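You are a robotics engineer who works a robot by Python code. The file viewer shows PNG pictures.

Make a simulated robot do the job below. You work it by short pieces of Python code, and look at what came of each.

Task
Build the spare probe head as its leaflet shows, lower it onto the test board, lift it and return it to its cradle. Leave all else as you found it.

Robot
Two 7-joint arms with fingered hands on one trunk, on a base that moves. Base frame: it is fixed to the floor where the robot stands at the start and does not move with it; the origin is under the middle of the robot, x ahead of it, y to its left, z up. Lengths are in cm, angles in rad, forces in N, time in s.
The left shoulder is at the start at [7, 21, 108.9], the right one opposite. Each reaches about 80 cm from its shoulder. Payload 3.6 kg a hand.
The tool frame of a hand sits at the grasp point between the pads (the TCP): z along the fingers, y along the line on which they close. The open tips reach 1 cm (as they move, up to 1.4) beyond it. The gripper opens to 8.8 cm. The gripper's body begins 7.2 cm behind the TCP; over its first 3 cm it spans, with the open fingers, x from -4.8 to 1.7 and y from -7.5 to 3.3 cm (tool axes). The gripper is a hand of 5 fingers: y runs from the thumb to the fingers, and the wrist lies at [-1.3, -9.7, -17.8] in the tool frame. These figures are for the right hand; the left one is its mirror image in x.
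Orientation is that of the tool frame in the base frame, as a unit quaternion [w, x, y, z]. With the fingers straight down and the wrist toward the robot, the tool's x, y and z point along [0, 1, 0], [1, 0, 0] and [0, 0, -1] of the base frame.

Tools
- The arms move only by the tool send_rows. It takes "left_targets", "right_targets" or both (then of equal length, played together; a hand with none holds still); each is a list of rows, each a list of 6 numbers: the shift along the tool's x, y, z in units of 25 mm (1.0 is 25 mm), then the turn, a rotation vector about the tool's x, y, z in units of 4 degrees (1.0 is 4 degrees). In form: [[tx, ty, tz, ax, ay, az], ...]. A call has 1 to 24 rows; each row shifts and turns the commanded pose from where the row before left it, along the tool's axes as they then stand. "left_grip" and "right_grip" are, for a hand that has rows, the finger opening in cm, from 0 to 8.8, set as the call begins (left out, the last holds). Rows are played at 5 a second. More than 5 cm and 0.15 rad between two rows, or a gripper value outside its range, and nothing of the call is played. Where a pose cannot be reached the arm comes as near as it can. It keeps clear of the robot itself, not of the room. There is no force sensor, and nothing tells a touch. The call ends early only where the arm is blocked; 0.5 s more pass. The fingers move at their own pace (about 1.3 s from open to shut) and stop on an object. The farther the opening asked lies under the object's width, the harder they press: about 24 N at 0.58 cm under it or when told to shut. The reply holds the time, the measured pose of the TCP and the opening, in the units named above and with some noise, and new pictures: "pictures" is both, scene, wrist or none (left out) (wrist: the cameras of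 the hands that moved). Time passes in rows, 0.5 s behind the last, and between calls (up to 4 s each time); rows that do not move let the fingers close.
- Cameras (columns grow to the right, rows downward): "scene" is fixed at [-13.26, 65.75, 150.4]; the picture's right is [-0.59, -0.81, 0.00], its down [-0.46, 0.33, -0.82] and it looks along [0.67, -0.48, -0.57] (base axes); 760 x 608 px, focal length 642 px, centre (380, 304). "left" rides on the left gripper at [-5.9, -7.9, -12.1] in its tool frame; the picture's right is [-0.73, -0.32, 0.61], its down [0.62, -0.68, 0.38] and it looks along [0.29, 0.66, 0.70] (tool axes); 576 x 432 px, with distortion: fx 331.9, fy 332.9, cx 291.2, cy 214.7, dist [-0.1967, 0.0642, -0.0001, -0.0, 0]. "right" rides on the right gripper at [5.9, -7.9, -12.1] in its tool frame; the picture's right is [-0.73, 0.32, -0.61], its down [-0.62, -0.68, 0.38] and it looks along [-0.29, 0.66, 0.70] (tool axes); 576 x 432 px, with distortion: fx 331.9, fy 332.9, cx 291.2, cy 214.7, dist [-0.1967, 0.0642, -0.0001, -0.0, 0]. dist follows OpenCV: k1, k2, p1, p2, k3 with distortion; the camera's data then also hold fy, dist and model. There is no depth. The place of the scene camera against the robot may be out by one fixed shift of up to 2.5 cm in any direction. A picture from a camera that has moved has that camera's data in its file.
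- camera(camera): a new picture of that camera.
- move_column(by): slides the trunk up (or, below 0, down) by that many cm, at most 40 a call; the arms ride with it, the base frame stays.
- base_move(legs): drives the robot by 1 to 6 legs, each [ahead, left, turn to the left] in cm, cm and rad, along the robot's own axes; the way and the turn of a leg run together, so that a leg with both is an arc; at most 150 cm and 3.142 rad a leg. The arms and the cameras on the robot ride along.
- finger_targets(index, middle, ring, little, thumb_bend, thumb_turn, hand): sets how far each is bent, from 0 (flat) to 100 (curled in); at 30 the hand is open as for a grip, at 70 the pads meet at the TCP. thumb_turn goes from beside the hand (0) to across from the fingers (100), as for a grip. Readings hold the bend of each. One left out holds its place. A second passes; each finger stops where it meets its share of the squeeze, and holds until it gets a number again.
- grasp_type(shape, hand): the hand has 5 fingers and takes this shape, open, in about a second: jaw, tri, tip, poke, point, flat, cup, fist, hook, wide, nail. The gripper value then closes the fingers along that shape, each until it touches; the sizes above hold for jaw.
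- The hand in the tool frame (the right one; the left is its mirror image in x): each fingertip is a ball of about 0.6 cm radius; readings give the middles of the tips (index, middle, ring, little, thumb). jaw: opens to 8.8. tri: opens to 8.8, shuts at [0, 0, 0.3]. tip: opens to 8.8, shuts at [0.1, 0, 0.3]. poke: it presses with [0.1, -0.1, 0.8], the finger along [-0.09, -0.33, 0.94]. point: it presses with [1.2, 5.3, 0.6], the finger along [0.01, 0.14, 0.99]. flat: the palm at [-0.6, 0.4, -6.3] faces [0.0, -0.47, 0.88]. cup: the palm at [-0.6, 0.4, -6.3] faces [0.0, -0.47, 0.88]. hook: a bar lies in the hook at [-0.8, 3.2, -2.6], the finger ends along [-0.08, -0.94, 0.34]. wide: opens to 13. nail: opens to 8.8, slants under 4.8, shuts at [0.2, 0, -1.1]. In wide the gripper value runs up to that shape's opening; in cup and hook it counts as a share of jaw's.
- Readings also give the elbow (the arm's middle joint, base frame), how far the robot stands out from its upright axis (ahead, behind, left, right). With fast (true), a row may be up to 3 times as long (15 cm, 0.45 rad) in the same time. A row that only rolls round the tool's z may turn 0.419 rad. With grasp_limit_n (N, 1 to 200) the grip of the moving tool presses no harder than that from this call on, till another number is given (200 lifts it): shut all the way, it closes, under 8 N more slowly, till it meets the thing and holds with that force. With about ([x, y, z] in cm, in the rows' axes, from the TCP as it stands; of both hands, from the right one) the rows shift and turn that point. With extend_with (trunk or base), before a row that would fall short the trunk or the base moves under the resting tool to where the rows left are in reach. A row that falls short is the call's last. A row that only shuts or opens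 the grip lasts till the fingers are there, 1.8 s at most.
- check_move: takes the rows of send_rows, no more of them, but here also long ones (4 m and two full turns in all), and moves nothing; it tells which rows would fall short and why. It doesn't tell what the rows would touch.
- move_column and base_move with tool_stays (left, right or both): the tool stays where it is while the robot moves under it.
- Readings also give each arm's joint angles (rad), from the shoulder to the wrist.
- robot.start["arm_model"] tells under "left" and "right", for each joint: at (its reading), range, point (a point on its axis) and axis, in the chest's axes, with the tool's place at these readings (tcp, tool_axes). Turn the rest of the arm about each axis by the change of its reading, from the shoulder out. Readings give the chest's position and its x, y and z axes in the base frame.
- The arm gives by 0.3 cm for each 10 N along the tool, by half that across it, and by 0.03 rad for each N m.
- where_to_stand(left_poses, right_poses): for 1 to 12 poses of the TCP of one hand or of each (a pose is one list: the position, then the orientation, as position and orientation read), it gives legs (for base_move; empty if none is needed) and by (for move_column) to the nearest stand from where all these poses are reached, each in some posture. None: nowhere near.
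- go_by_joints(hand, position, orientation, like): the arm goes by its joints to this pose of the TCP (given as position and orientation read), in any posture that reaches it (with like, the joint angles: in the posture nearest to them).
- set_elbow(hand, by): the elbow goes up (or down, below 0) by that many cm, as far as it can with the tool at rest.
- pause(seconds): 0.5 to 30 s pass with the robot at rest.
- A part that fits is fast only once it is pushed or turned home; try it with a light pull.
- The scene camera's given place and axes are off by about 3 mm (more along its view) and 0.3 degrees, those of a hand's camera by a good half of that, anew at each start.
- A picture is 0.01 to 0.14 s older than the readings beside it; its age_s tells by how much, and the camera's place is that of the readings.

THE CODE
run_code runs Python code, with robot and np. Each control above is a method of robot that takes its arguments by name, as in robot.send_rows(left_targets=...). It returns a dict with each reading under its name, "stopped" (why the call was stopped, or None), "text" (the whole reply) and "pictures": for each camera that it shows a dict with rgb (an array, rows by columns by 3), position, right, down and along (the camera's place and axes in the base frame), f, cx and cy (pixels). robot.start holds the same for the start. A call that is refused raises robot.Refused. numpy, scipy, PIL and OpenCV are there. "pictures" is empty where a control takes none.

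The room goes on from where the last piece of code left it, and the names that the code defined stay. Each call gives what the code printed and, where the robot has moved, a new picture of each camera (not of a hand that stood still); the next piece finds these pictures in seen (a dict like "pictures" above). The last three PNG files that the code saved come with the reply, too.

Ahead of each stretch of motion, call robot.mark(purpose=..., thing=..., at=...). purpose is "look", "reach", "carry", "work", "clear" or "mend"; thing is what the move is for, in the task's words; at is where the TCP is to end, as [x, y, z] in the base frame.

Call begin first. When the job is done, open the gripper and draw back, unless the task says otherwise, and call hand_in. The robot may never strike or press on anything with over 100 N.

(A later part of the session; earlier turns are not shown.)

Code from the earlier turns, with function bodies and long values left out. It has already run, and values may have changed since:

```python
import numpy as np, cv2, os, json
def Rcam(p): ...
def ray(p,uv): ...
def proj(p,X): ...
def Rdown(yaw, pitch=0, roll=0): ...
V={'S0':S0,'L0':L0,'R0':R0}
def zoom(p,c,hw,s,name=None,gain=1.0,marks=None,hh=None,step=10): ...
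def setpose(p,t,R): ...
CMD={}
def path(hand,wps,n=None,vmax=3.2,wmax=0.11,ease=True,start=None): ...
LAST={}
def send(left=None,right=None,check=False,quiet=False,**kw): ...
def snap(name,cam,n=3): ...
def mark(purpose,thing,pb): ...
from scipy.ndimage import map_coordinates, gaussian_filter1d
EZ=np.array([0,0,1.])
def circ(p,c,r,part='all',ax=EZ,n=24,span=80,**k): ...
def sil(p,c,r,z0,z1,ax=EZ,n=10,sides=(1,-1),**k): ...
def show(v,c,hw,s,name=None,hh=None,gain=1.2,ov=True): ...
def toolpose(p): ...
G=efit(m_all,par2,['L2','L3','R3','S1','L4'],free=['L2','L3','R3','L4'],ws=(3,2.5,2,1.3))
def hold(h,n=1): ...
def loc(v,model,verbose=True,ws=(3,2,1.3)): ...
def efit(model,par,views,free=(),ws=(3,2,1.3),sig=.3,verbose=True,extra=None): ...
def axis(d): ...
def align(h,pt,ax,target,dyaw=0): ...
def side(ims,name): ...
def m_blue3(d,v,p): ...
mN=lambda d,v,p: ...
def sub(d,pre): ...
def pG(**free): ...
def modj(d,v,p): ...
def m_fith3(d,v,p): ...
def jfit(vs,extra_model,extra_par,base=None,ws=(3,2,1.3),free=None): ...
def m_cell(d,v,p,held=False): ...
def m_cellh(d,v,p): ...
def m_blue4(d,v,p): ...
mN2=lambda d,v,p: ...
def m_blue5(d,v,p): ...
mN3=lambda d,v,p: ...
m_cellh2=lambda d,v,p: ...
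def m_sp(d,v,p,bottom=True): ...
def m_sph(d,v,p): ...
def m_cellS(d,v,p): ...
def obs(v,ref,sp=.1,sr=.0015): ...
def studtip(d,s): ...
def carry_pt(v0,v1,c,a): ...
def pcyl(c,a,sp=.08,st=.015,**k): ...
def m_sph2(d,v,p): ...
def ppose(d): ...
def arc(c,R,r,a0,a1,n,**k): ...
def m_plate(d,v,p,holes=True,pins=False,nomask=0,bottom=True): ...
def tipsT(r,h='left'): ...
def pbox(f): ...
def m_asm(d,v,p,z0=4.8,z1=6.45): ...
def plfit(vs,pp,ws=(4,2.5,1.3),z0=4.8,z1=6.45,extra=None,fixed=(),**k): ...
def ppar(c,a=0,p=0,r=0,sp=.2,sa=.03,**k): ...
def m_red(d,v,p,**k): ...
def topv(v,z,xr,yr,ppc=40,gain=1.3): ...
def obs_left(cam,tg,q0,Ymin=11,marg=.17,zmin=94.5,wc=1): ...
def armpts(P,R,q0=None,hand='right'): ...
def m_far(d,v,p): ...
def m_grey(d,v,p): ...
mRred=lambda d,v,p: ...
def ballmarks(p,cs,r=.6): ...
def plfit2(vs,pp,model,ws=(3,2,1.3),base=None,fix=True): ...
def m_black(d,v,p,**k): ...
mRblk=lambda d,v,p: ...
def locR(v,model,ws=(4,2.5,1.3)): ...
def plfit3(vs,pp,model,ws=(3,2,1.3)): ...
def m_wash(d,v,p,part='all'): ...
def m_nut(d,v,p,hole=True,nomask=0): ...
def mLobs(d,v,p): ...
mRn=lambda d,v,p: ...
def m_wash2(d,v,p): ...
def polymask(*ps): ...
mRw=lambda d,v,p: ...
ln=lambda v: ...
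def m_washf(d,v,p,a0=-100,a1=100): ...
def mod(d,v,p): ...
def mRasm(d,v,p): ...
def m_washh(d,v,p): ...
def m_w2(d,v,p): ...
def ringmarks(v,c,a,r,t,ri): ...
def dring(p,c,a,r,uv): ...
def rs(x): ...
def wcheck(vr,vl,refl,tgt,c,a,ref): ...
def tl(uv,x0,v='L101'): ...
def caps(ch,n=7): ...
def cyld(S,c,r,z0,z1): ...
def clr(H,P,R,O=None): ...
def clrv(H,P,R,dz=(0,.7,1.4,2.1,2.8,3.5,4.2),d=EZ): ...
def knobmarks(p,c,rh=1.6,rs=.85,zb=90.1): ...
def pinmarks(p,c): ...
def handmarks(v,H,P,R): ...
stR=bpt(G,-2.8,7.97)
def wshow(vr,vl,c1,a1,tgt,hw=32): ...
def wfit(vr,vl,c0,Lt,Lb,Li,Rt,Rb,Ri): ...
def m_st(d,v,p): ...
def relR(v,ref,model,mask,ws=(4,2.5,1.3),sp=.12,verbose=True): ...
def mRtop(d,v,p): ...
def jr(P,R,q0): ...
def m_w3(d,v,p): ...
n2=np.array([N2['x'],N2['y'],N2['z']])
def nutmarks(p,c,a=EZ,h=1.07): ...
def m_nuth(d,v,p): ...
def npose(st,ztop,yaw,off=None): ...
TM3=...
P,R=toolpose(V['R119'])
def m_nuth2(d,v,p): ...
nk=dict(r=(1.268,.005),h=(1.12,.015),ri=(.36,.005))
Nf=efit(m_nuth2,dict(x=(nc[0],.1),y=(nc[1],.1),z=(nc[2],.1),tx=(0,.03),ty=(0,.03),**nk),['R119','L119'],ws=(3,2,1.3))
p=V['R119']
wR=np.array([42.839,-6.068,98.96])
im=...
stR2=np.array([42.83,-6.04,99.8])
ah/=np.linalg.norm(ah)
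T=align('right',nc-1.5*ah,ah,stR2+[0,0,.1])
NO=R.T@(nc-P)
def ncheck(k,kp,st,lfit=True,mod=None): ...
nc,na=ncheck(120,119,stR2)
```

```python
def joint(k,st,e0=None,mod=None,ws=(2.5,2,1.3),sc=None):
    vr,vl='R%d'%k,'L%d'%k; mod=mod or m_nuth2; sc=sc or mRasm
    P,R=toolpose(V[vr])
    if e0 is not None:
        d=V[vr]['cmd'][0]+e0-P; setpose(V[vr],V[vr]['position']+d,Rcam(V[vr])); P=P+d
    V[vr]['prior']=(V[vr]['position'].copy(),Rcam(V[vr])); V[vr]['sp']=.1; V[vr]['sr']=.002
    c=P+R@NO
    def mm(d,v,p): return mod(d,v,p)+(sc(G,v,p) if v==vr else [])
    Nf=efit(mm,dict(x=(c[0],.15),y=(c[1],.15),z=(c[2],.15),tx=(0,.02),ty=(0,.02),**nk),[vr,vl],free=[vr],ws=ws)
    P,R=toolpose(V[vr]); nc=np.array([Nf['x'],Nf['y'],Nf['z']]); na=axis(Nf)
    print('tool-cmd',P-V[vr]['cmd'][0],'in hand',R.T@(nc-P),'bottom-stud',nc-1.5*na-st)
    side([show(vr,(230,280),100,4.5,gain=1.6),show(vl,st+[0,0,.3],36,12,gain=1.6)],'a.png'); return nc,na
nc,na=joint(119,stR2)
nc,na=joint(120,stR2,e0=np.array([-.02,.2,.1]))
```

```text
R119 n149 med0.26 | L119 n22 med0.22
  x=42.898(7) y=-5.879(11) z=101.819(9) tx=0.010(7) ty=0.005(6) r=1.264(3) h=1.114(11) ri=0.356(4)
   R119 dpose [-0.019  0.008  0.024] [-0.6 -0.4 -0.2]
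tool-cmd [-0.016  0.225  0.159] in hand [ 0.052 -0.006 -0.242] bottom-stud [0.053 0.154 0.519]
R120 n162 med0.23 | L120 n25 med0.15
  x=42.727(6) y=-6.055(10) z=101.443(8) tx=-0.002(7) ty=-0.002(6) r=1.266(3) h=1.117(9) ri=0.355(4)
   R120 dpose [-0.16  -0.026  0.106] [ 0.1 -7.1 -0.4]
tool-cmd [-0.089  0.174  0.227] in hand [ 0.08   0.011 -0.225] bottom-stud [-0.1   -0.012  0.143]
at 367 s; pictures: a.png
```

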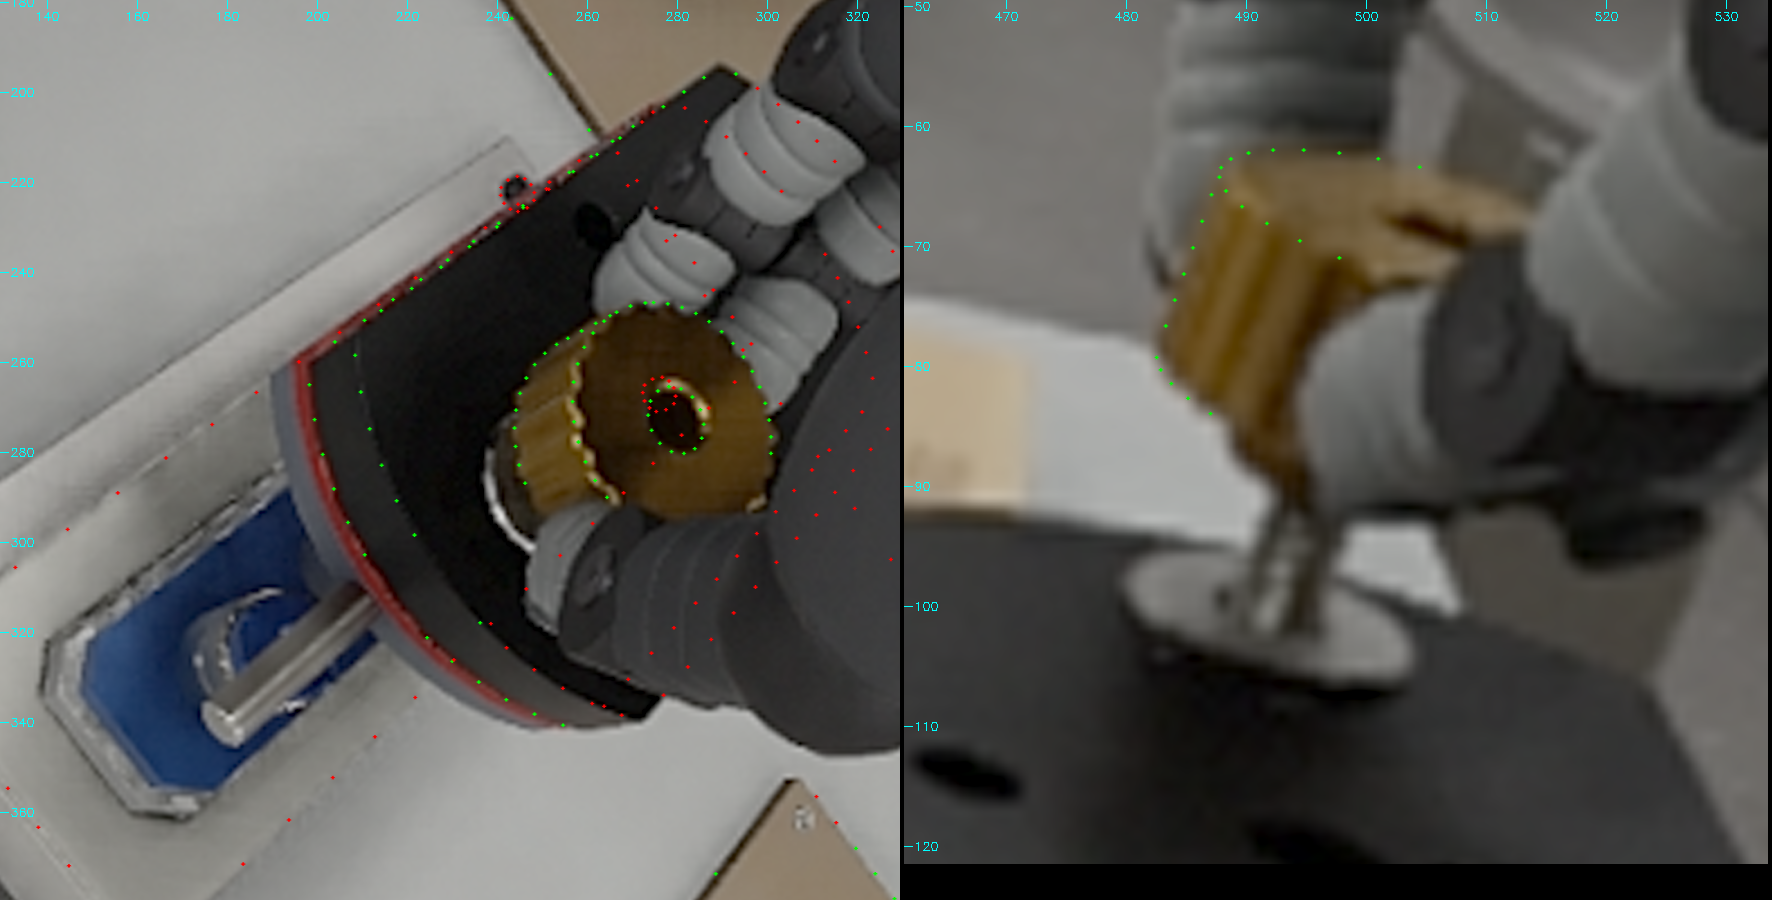

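```python
NO=np.array([.07,0,-.235])
P0,Rc=CMD['right']
T1=(P0+[.09,.01,-.03],Rc); T2=(P0+[.09,.01,-.6],Rc)
send(right=[T1]+path('right',[T2],n=3,ease=False,start=T1))
def nsnap(k,kp,sc=None):
    vr,vl='R%d'%k,'L%d'%k
    snap(vr,'right'); snap(vl,'left'); obs(vl,'L%d'%kp); loc(vl,mLobs,verbose=False)
    return relR(vr,'R%d'%kp,sc or mRasm,TM3,verbose=False,ws=(6,4,2.5,1.3))
nsnap(121,120); nc,na=joint(121,stR2,ws=(4,2.5,1.3)); print(LAST['right_fingertips'])
```

```text
right cmd [ 42.988  -6.202 100.391] err [0.029 0.07  0.139] rot mrad [ 6.  6. -1.] w 1.87 mg 0.33 j6 chest z 124.53
tool-cmd [-0.059  0.154  0.359]
R121 n160 med0.25 | L121 n23 med0.25
  x=42.848(6) y=-6.073(11) z=101.011(9) tx=0.020(7) ty=0.024(6) r=1.273(3) h=1.126(10) ri=0.355(4)
   R121 dpose [-0.01  -0.002  0.006] [-0.  -0.3 -0.1]
tool-cmd [-0.065  0.152  0.366] in hand [ 0.075  0.004 -0.255] bottom-stud [-0.012 -0.069 -0.288]
[[0.63, 1.48, 0.45], [-0.73, 1.5, 0.26], [-2.07, -0.29, -5.56], [-3.04, -0.55, -5.81], [0.05, -1.63, 0.18]]
at 368 s; pictures: scene, right, a.png
```

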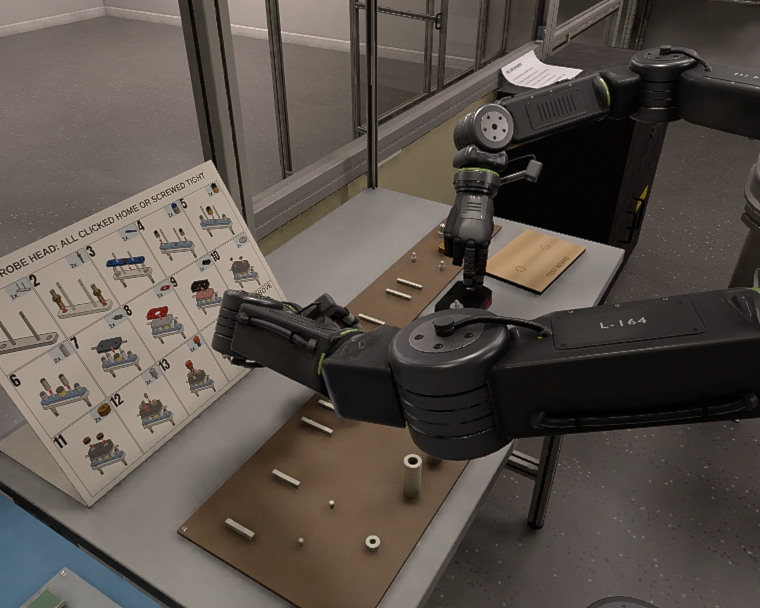

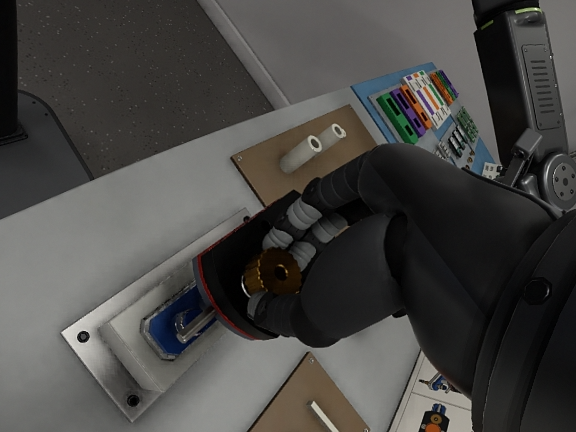

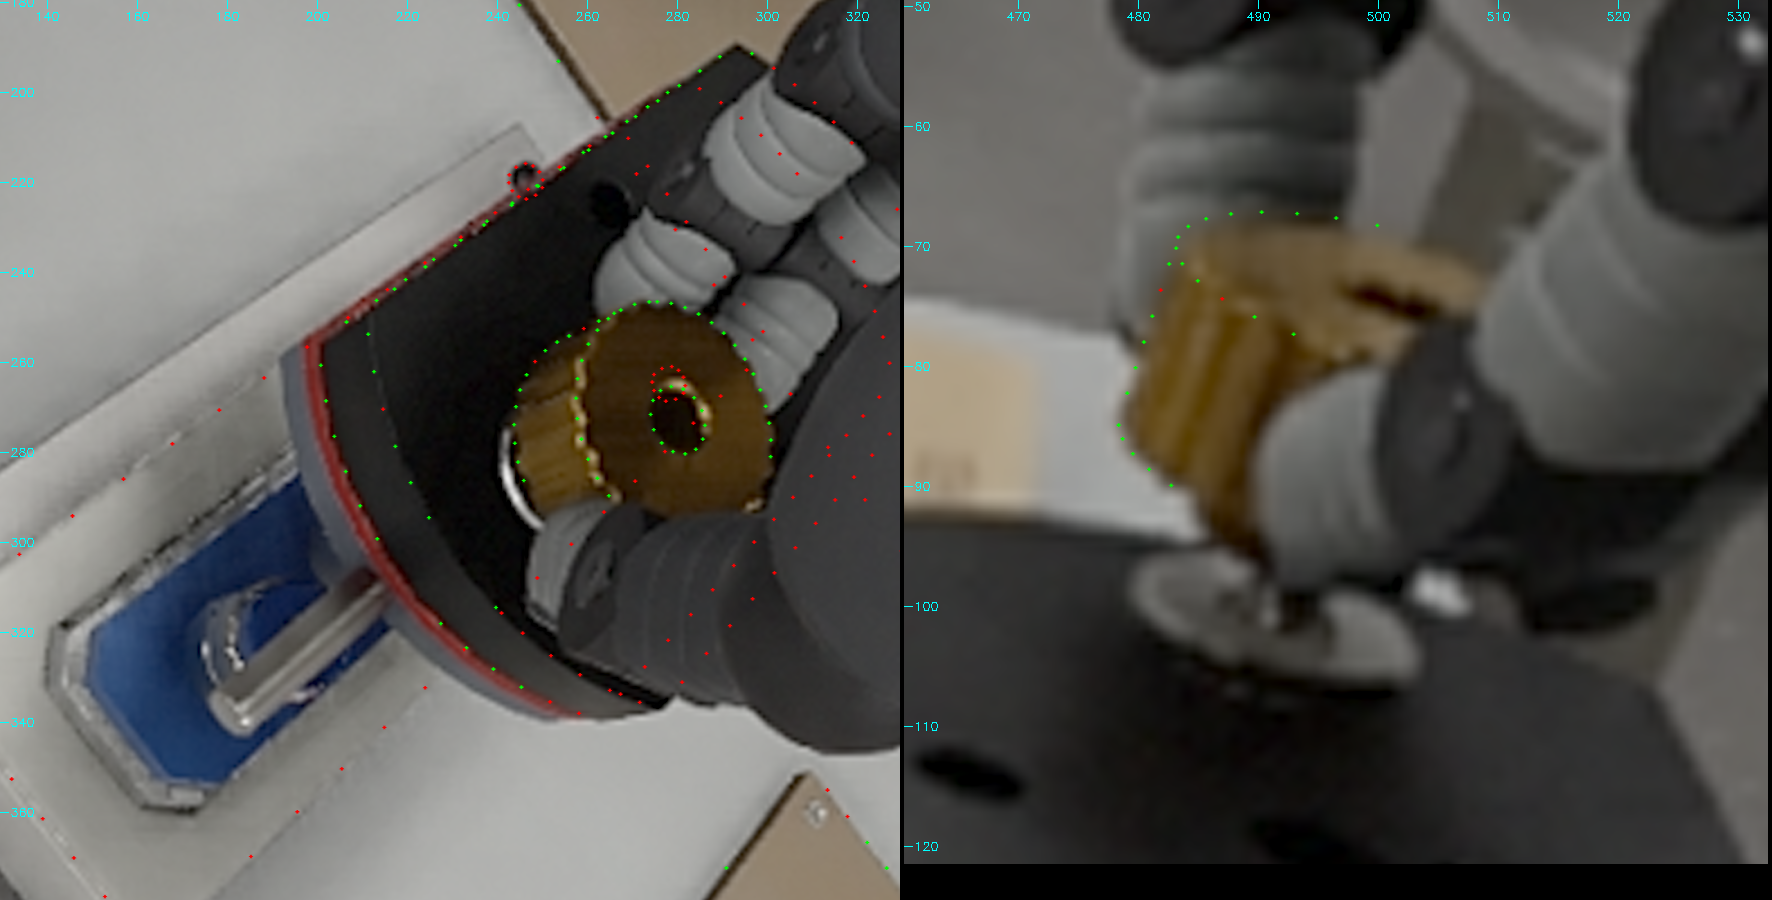

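```python
def nutL(k,st,z0,mod=None,show_=True,ws=(3,2,1.3)):
    vl='L%d'%k
    Nf=efit(mod or m_nuth2,dict(x=(st[0],.08),y=(st[1],.0),z=(z0,.15),tx=(0,.01),ty=(0,.01),r=(1.268,0),h=(1.12,0),ri=(.36,0)),[vl],ws=ws)
    return Nf['z']
print(nutL(120,stR2,101.44),nutL(121,stR2,100.92))
P0,Rc=CMD['right']
send(right=path('right',[(P0+[0,0,-.35],Rc)],n=2,ease=False))
nsnap(122,121); print(nutL(122,stR2,100.7)); print(LAST['right_fingertips'])
side([show('R122',(268,278),45,10,gain=1.6,ov=False),show('L122',stR2+[0,0,.3],36,12,gain=1.6)],'a.png')
```

```text
L120 n25 med0.13
  x=42.733(9) z=101.451(10) tx=-0.004(8) ty=-0.009(7)
L121 n24 med0.20
  x=42.851(10) z=100.986(11) tx=0.001(8) ty=-0.007(7)
101.45051042317222 100.98615766470047
right cmd [ 42.988  -6.202 100.041] err [0.023 0.083 0.559] rot mrad [2. 2. 2.] w 1.88 mg 0.34 j6 chest z 124.45
tool-cmd [0.065 0.158 0.584]
L122 n20 med0.41
  x=42.832(12) z=100.662(16) tx=0.000(9) ty=-0.003(9)
100.66163449147301
[[0.63, 1.48, 0.45], [-0.73, 1.5, 0.26], [-2.07, -0.29, -5.56], [-3.04, -0.55, -5.81], [0.05, -1.63, 0.18]]
at 369 s; pictures: scene, a.png
```

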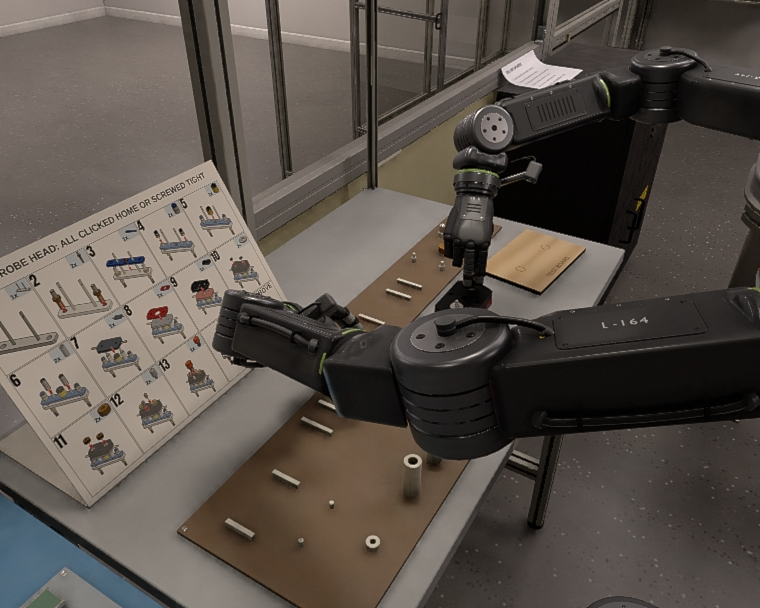

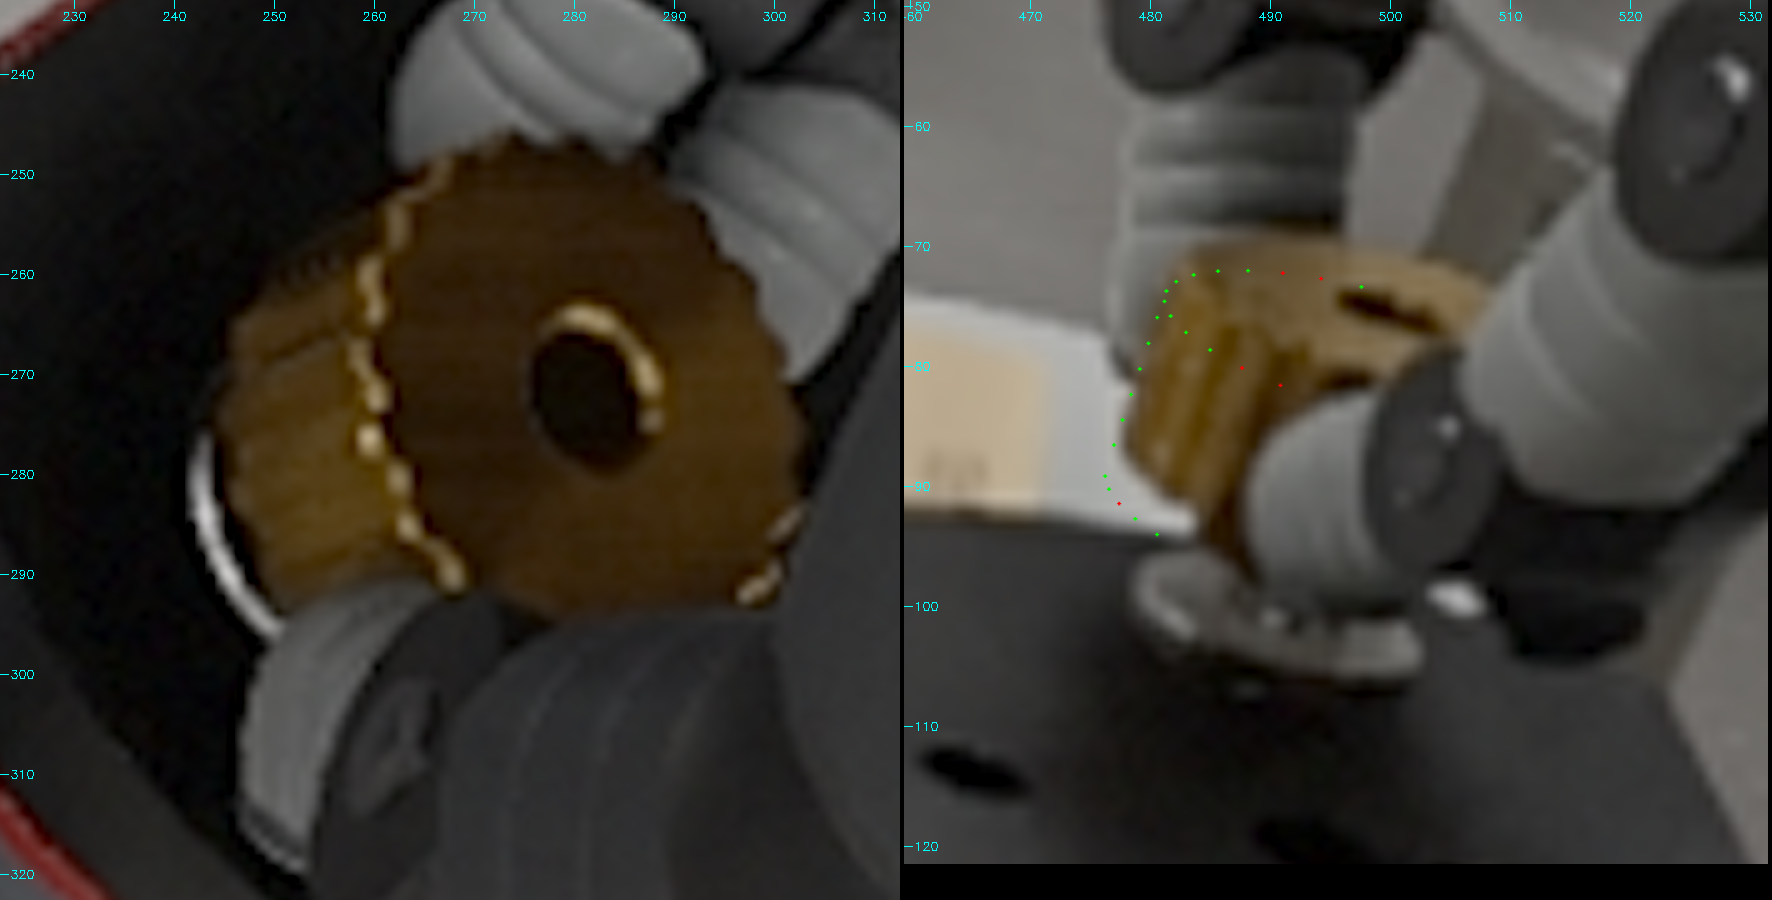

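```python
def roll(P,y0,y1,n):
    u=np.arange(1,n+1)/n; u=.55*u+.45*(3*u*u-2*u**3)
    return [(np.array(P),Rdown(y0+(y1-y0)*t)) for t in u]
Pc=CMD['right'][0]+[0,0,.1]
mark('work','thumb nut',Pc)
send(right=[(Pc,Rdown(110))]+roll(Pc,110,-30,14))
snap('R123','right'); snap('L123','left'); obs('L123','L122'); loc('L123',mLobs)
V['R123']['mask']=TM3; efit(mRasm,{k:(x,0) for k,x in G.items()},['R123'],free=['R123'],ws=(6,4,2.5,1.3)); P,R=toolpose(V['R123']); print(P-CMD['right'][0],LAST['right_fingertips'])
side([show('R123',(268,278),45,10,gain=1.6,ov=False),show('L123',stR2+[0,0,.3],36,12,gain=1.6,ov=False)],'a.png')
```

```text
right cmd [ 42.988  -6.202 100.141] err [-0.067  0.099  0.319] rot mrad [-4.  1.  0.] w 1.92 mg 0.00 j6 chest z 124.14
L123 n261 med0.18
   L123 dpose [ 0.06   0.052 -0.015] [-0.3  0.5  0.8]
   tool [51.906 11.012 95.519] -cmd [-0.175 -0.173 -0.193] [-6.6  0.2 -3.7]
R123 n116 med0.21
   R123 dpose [-0.001  0.079 -0.086] [-5.5  2.2  1.1]
[-0.142  0.138  0.248] [[0.66, 1.45, 0.29], [-0.73, 1.5, 0.26], [-2.07, -0.29, -5.56], [-3.04, -0.55, -5.81], [-0.14, -1.71, 0.2]]
at 373 s; pictures: scene, right, a.png
```

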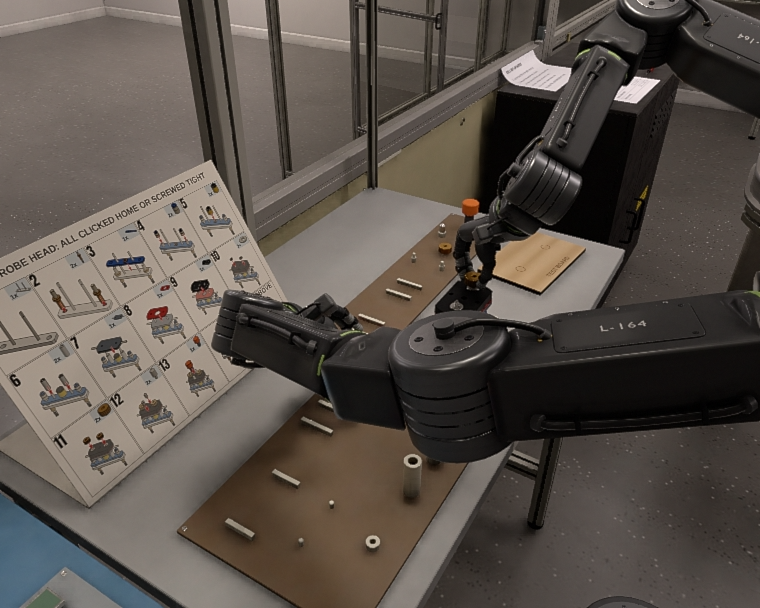

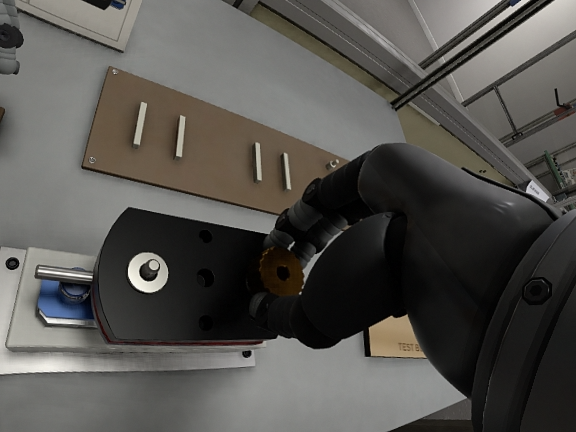

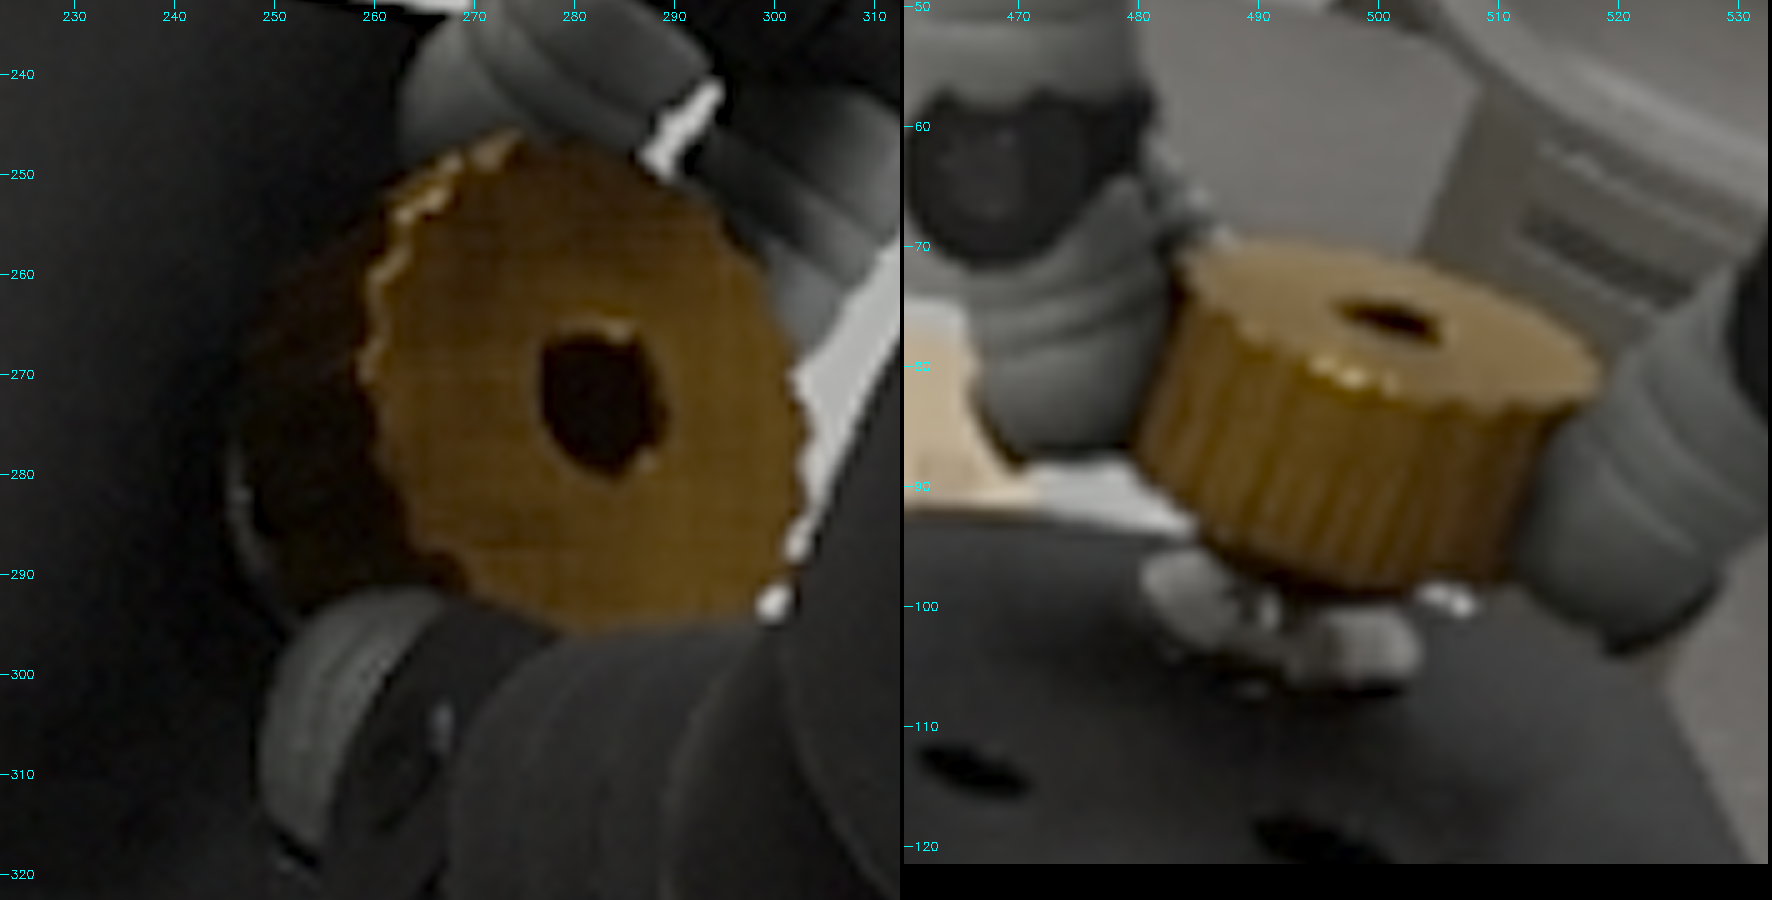

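```python
def m_nutL(d,v,p):
    c=np.array([d['x'],d['y'],d['z']]); a=axis(d)
    return [circ(p,c,d['r'],(130,230),ax=a,n=12,nomask=1),circ(p,c,d['r'],(-50,50),ax=a,n=12,nomask=1),circ(p,c,d['ri'],ax=a,n=10,nomask=1,wt=.5)]
def holez(v,st,guess):
    p=V[v]; u,w=int(round(guess[0])),int(round(guess[1])); g=p['rgbf'][w-3:w+4,u-6:u+7].mean(2); wt=np.clip(np.percentile(g,60)*.75-g,0,None)
    yy,xx=np.mgrid[w-3:w+4,u-6:u+7]; uv=((xx*wt).sum()/wt.sum(),(yy*wt).sum()/wt.sum()); d=ray(p,[uv])[0]; t=(st[1]-p['position'][1])/d[1]
    return np.round(uv,2),(p['position']+t*d).round(3)
print(holez('L120',stR2,(505,68)),holez('L121',stR2,(501,74)),holez('L122',stR2,(499,75)),holez('L123',stR2,(501,76)))
print(nutL(123,stR2,100.85,m_nutL))
print(LAST['right_joint angles'],[LAST[k] for k in LAST if 'right joints allow' in k])
side([show('L122',stR2+[0,0,.3],26,16,gain=1.6,ov=False),show('L123',stR2+[0,0,.3],26,16,gain=1.6)],'a.png')
```

```text
(array([506.82,  69.28]), array([ 42.649,  -6.04 , 101.407])) (array([502.34,  75.21]), array([ 42.749,  -6.04 , 100.956])) (array([499.81,  75.62]), array([ 42.849,  -6.04 , 100.893])) (array([501.31,  76.32]), array([ 42.799,  -6.04 , 100.85 ]))
L123 n34 med0.24
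  x=42.832(22) z=100.852(6) tx=0.002(7) ty=0.004(5)
100.8515476949027
[1.916, 0.234, -2.126, 1.93, 1.19, -1.41, 2.281] [[1.222, -1.396]]
at 373 s; pictures: a.png
```

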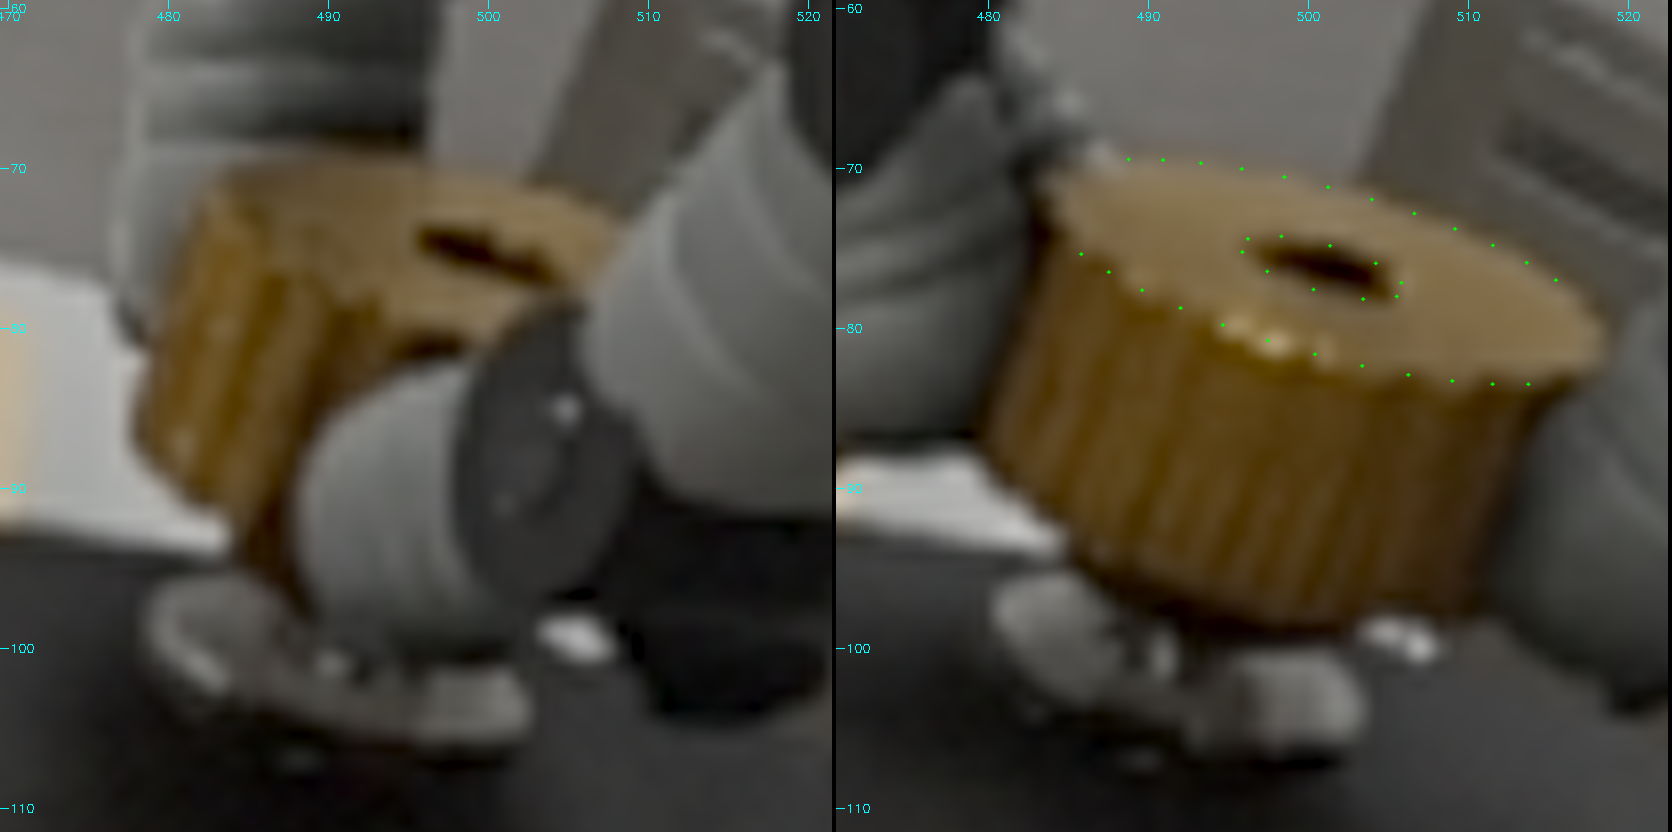

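```python
def roll(P,y0,y1,n,P1=None,e=.35):
    u=np.arange(1,n+1)/n; u=(1-e)*u+e*(3*u*u-2*u**3); P=np.array(P); P1=P if P1 is None else np.array(P1)
    return [(P+(P1-P)*t,Rdown(y0+(y1-y0)*t)) for t in u]
KL=[123]; YH,YL=122,-26
def measure(st,z0):
    k=KL[-1]+1; snap('L%d'%k,'left'); obs('L%d'%k,'L%d'%KL[-1]); loc('L%d'%k,mLobs,verbose=False); KL.append(k)
    Nf=efit(m_nutL,dict(x=(st[0],.08),y=(st[1],.0),z=(z0,.1),tx=(0,.01),ty=(0,.01),r=(1.268,0),h=(1.12,0),ri=(.36,0)),['L%d'%k],ws=(2,1.3),verbose=False)
    return Nf['z'],Nf['x']
def yaw_now():
    y=CMD['right'][1][:,1]; return np.degrees(np.arctan2(y[1],y[0]))
def cycle(xy,ztop,op=4.4,lim=10,nb=11,nf=16,yh=None,yl=None,ask=1.55):
    yh=YH if yh is None else yh; yl=YL if yl is None else yl
    Pc=np.r_[xy,ztop-.37]; y0=yaw_now()
    rows=hold('right',1)+[(Pc,Rdown(y0))]*int(np.linalg.norm(Pc-CMD['right'][0])>1e-6)+roll(Pc,y0,yh,nb)
    r=send(right=rows,right_grip=op,quiet=True)
    if r['stopped']: return r
    return send(right=hold('right',1)+roll(Pc,yh,yl,nf),right_grip=ask,grasp_limit_n=lim)
zt=100.85; xy=np.array([42.98,-6.20])
for i in range(2):
    r=cycle(xy,zt)
    if r['stopped']: break
    zt,x_=measure(stR2,zt-.04); print(i,round(zt,3),round(x_,2),LAST['time'])
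side([show('L%d'%k,stR2+[0,0,.3],30,10,gain=1.6) for k in KL[-3:]],'a.png')
```

```text
right cmd [ 42.98  -6.2  100.48] err [ 0.014  0.196 -0.02 ] rot mrad [-1. -3. -2.] w 1.98 mg 0.09 j6 chest z 124.24
0 100.814 42.8 381.5
right cmd [ 42.98   -6.2   100.444] err [-0.044  0.004  0.166] rot mrad [1. 3. 3.] w 2.11 mg 0.09 j6 chest z 124.5
1 100.762 42.79 390.4
at 390 s; pictures: scene, right, a.png
```

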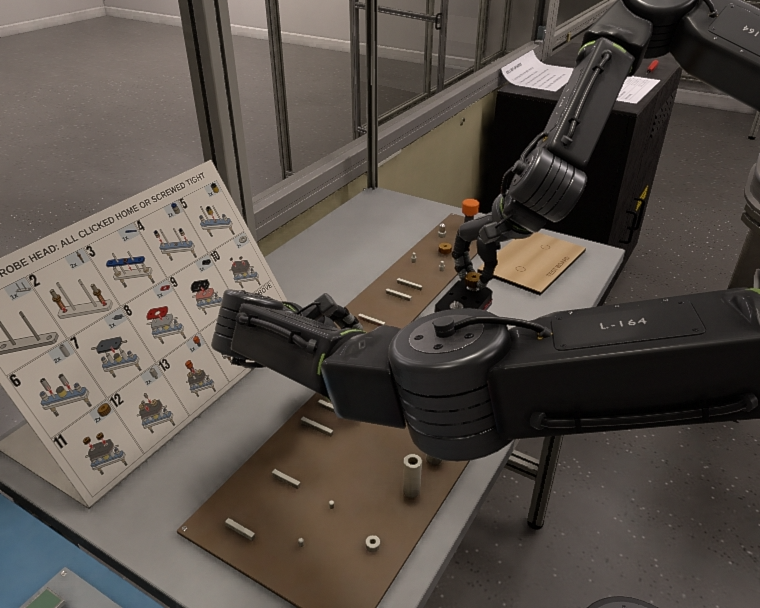

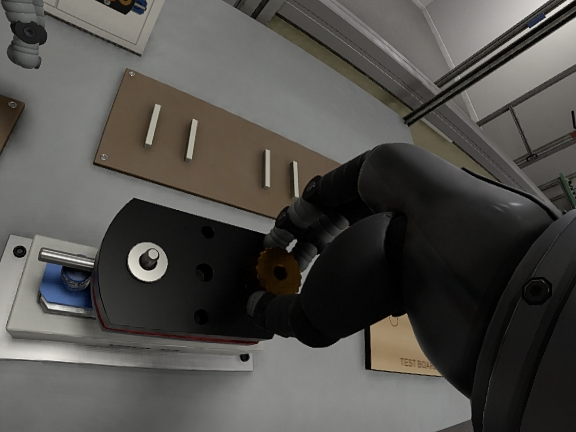

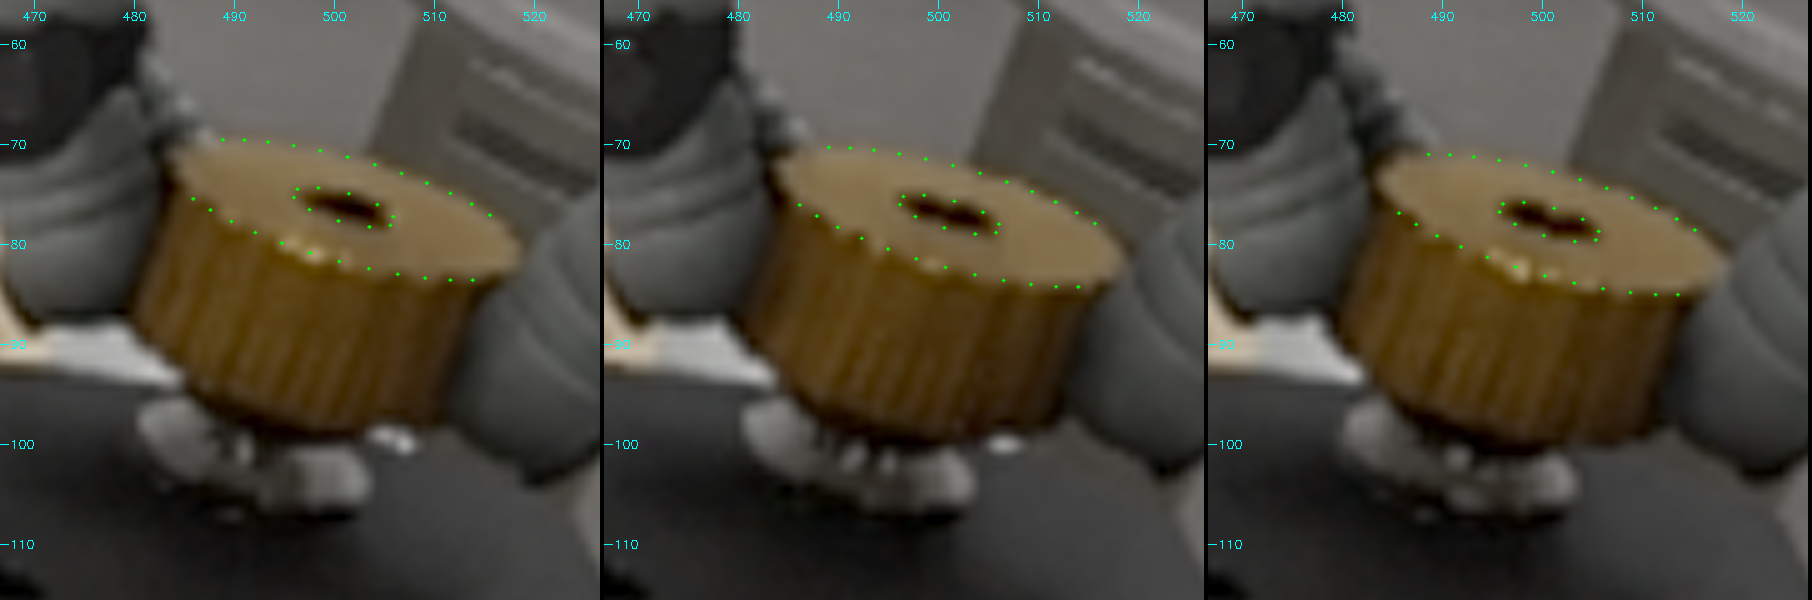

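```python
for i in range(5):
    r=cycle(xy,zt)
    if r['stopped']: break
    z_,x_=measure(stR2,zt-.04); print(i,round(z_,3),round(x_,2),LAST['time'],LAST['right_fingertips'][4])
    dz=zt-z_; zt=z_
    if dz<.02: break
side([show('L%d'%k,stR2+[0,0,.3],30,10,gain=1.6) for k in KL[-3:]],'a.png')
```

```text
right cmd [ 42.98   -6.2   100.392] err [-0.016  0.123  0.118] rot mrad [ 4. -5. -2.] w 2.13 mg 0.09 j6 chest z 124.54
0 100.719 42.8 399.3 [-0.05, -1.63, 0.23]
right cmd [ 42.98   -6.2   100.349] err [0.026 0.094 0.121] rot mrad [ 4. -0.  3.] w 1.92 mg 0.09 j6 chest z 124.5
1 100.686 42.81 408.4 [0.09, -1.76, 0.25]
right cmd [ 42.98   -6.2   100.316] err [0.06  0.253 0.084] rot mrad [-1. -3. -2.] w 2.03 mg 0.08 j6 chest z 124.43
2 100.637 42.8 417.3 [0.08, -1.58, 0.21]
right cmd [ 42.98   -6.2   100.267] err [ 0.002  0.115 -0.017] rot mrad [ 4. -0. -2.] w 2.03 mg 0.10 j6 chest z 124.29
3 100.607 42.78 426.2 [-0.05, -1.57, 0.2]
right cmd [ 42.98   -6.2   100.237] err [0.061 0.231 0.093] rot mrad [ 3. -1.  1.] w 2.15 mg 0.09 j6 chest z 124.34
4 100.562 42.79 435.3 [-0.08, -1.61, 0.21]
at 435 s; pictures: scene, a.png
```

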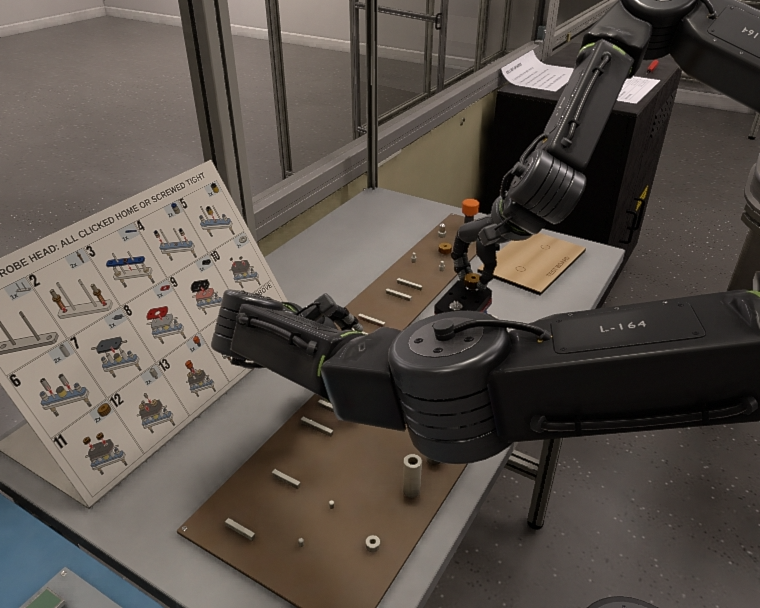

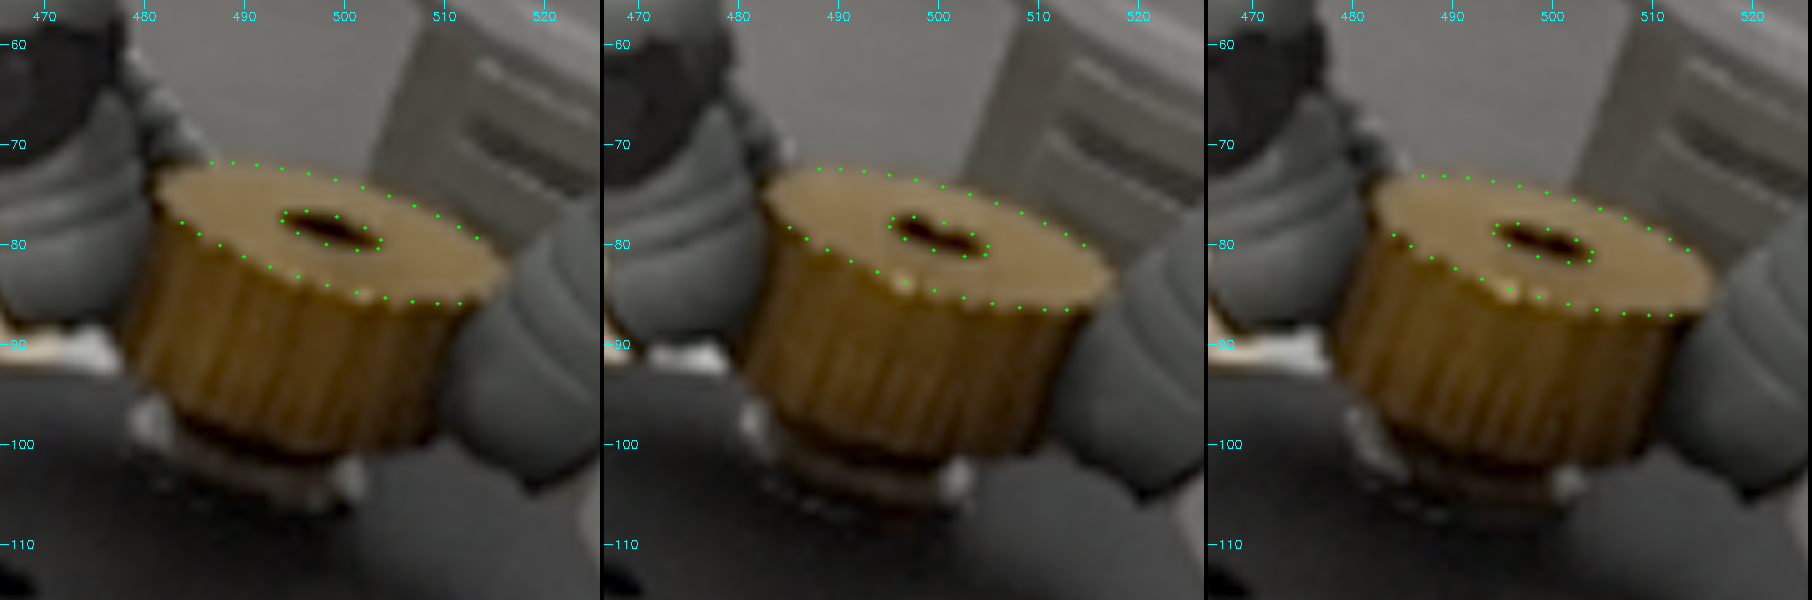

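```python
def ringprof(v,c,rr=(1.2,1.24,1.28),ax=EZ,e1=None):
    p=V[v]; a=np.radians(np.arange(0,360,1.)); e1=np.array([1.,0,0]) if e1 is None else e1; e2=np.cross(ax,e1); o=0
    for r_ in rr:
        uv=proj(p,c+r_*(np.outer(np.cos(a),e1)+np.outer(np.sin(a),e2))).astype(np.float32)
        im=cv2.remap(p['rgbf'].astype(np.float32),uv[None,:,0],uv[None,:,1],cv2.INTER_CUBIC)[0]; o=o+(im[:,0]-im[:,2])+0*im[:,1]
    return o/len(rr)
g=ringprof('R112',n2); g=g-gaussian_filter1d(g,12,mode='wrap'); F=np.abs(np.fft.rfft(g)); print(np.argsort(-F)[:5],np.sort(F)[::-1][:5].round())
snap('R131','right')
def m_nutR(d,v,p): return m_nuth(d,v,p)
def nphase(v,c0=(.07,0,-.2),N=20,plot=False):
    P,R=toolpose(V[v]); c=P+R@np.array(c0)
    Nf=efit(m_nutR,dict(x=(c[0],.15),y=(c[1],.15),z=(c[2],.1),tx=(0,0),ty=(0,0),r=(1.268,0),h=(1.12,0),ri=(.36,0)),[v],ws=(4,2.5,1.3),verbose=False)
    c=np.array([Nf['x'],Nf['y'],Nf['z']]); g=ringprof(v,c,e1=R[:,0]*[1,1,0]/np.linalg.norm(R[:2,0])); g=g-gaussian_filter1d(g,9,mode='wrap')
    a=np.arange(360); uv=proj(V[v],c+1.24*(np.outer(np.cos(np.radians(a)),R[:,0])+np.outer(np.sin(np.radians(a)),np.cross(EZ,R[:,0]))))
    m=(uv[:,1]<288)&(uv[:,0]<299); z=(g*m*np.exp(-1j*N*np.radians(a))).sum()/m.sum()
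    return round(-np.degrees(np.angle(z))/N,1),round(abs(z),1),(R.T@(c-P)).round(2)
for v in ['R118','R119','R120','R121','R122','R123','R131']: print(v,nphase(v))
```

```text
[20 21 17 22 19] [1624.  539.  242.  239.  207.]
R118 (np.float64(-7.1), np.float64(3.3), array([ 0.12, -0.09, -0.33]))
R119 (np.float64(-1.4), np.float64(2.4), array([ 0.01,  0.05, -0.16]))
R120 (np.float64(-1.3), np.float64(1.8), array([ 0.05,  0.06, -0.16]))
R121 (np.float64(-2.9), np.float64(1.0), array([ 0.  ,  0.11, -0.11]))
R122 (np.float64(-2.8), np.float64(1.7), array([-0.02,  0.12, -0.2 ]))
R123 (np.float64(-6.7), np.float64(0.4), array([ 0.  ,  0.02, -0.35]))
R131 (np.float64(8.2), np.float64(1.4), array([ 0.05,  0.  , -0.31]))
at 435 s; pictures: none, as the robot has not moved
```

```python
for i in range(3):
    r=cycle(xy,zt)
    if r['stopped']: break
    z_,x_=measure(stR2,zt-.03); print(i,round(z_,3),round(x_,2),LAST['time'],LAST['right_fingertips'])
    dz=zt-z_; zt=z_
    if dz<.027: break
side([show('L%d'%k,stR2+[0,0,.3],30,10,gain=1.6) for k in KL[-3:]],'a.png')
```

```text
right cmd [ 42.98   -6.2   100.192] err [-0.029  0.041  0.048] rot mrad [-1. -3.  3.] w 2.19 mg 0.09 j6 chest z 124.29
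0 100.529 42.79 444.2 [[0.73, 1.52, 0.29], [-0.68, 1.55, 0.19], [-2.06, -0.37, -5.57], [-3.12, -0.49, -5.87], [-0.18, -1.65, 0.22]]
right cmd [ 42.98   -6.2   100.159] err [0.025 0.04  0.071] rot mrad [ 3. -3.  4.] w 1.81 mg 0.09 j6 chest z 124.47
1 100.503 42.77 453.8 [[0.61, 1.49, 0.29], [-0.68, 1.41, 0.33], [-2.12, -0.43, -5.56], [-3.05, -0.57, -5.93], [-0.03, -1.75, 0.31]]
at 454 s; pictures: scene, right, a.png
```

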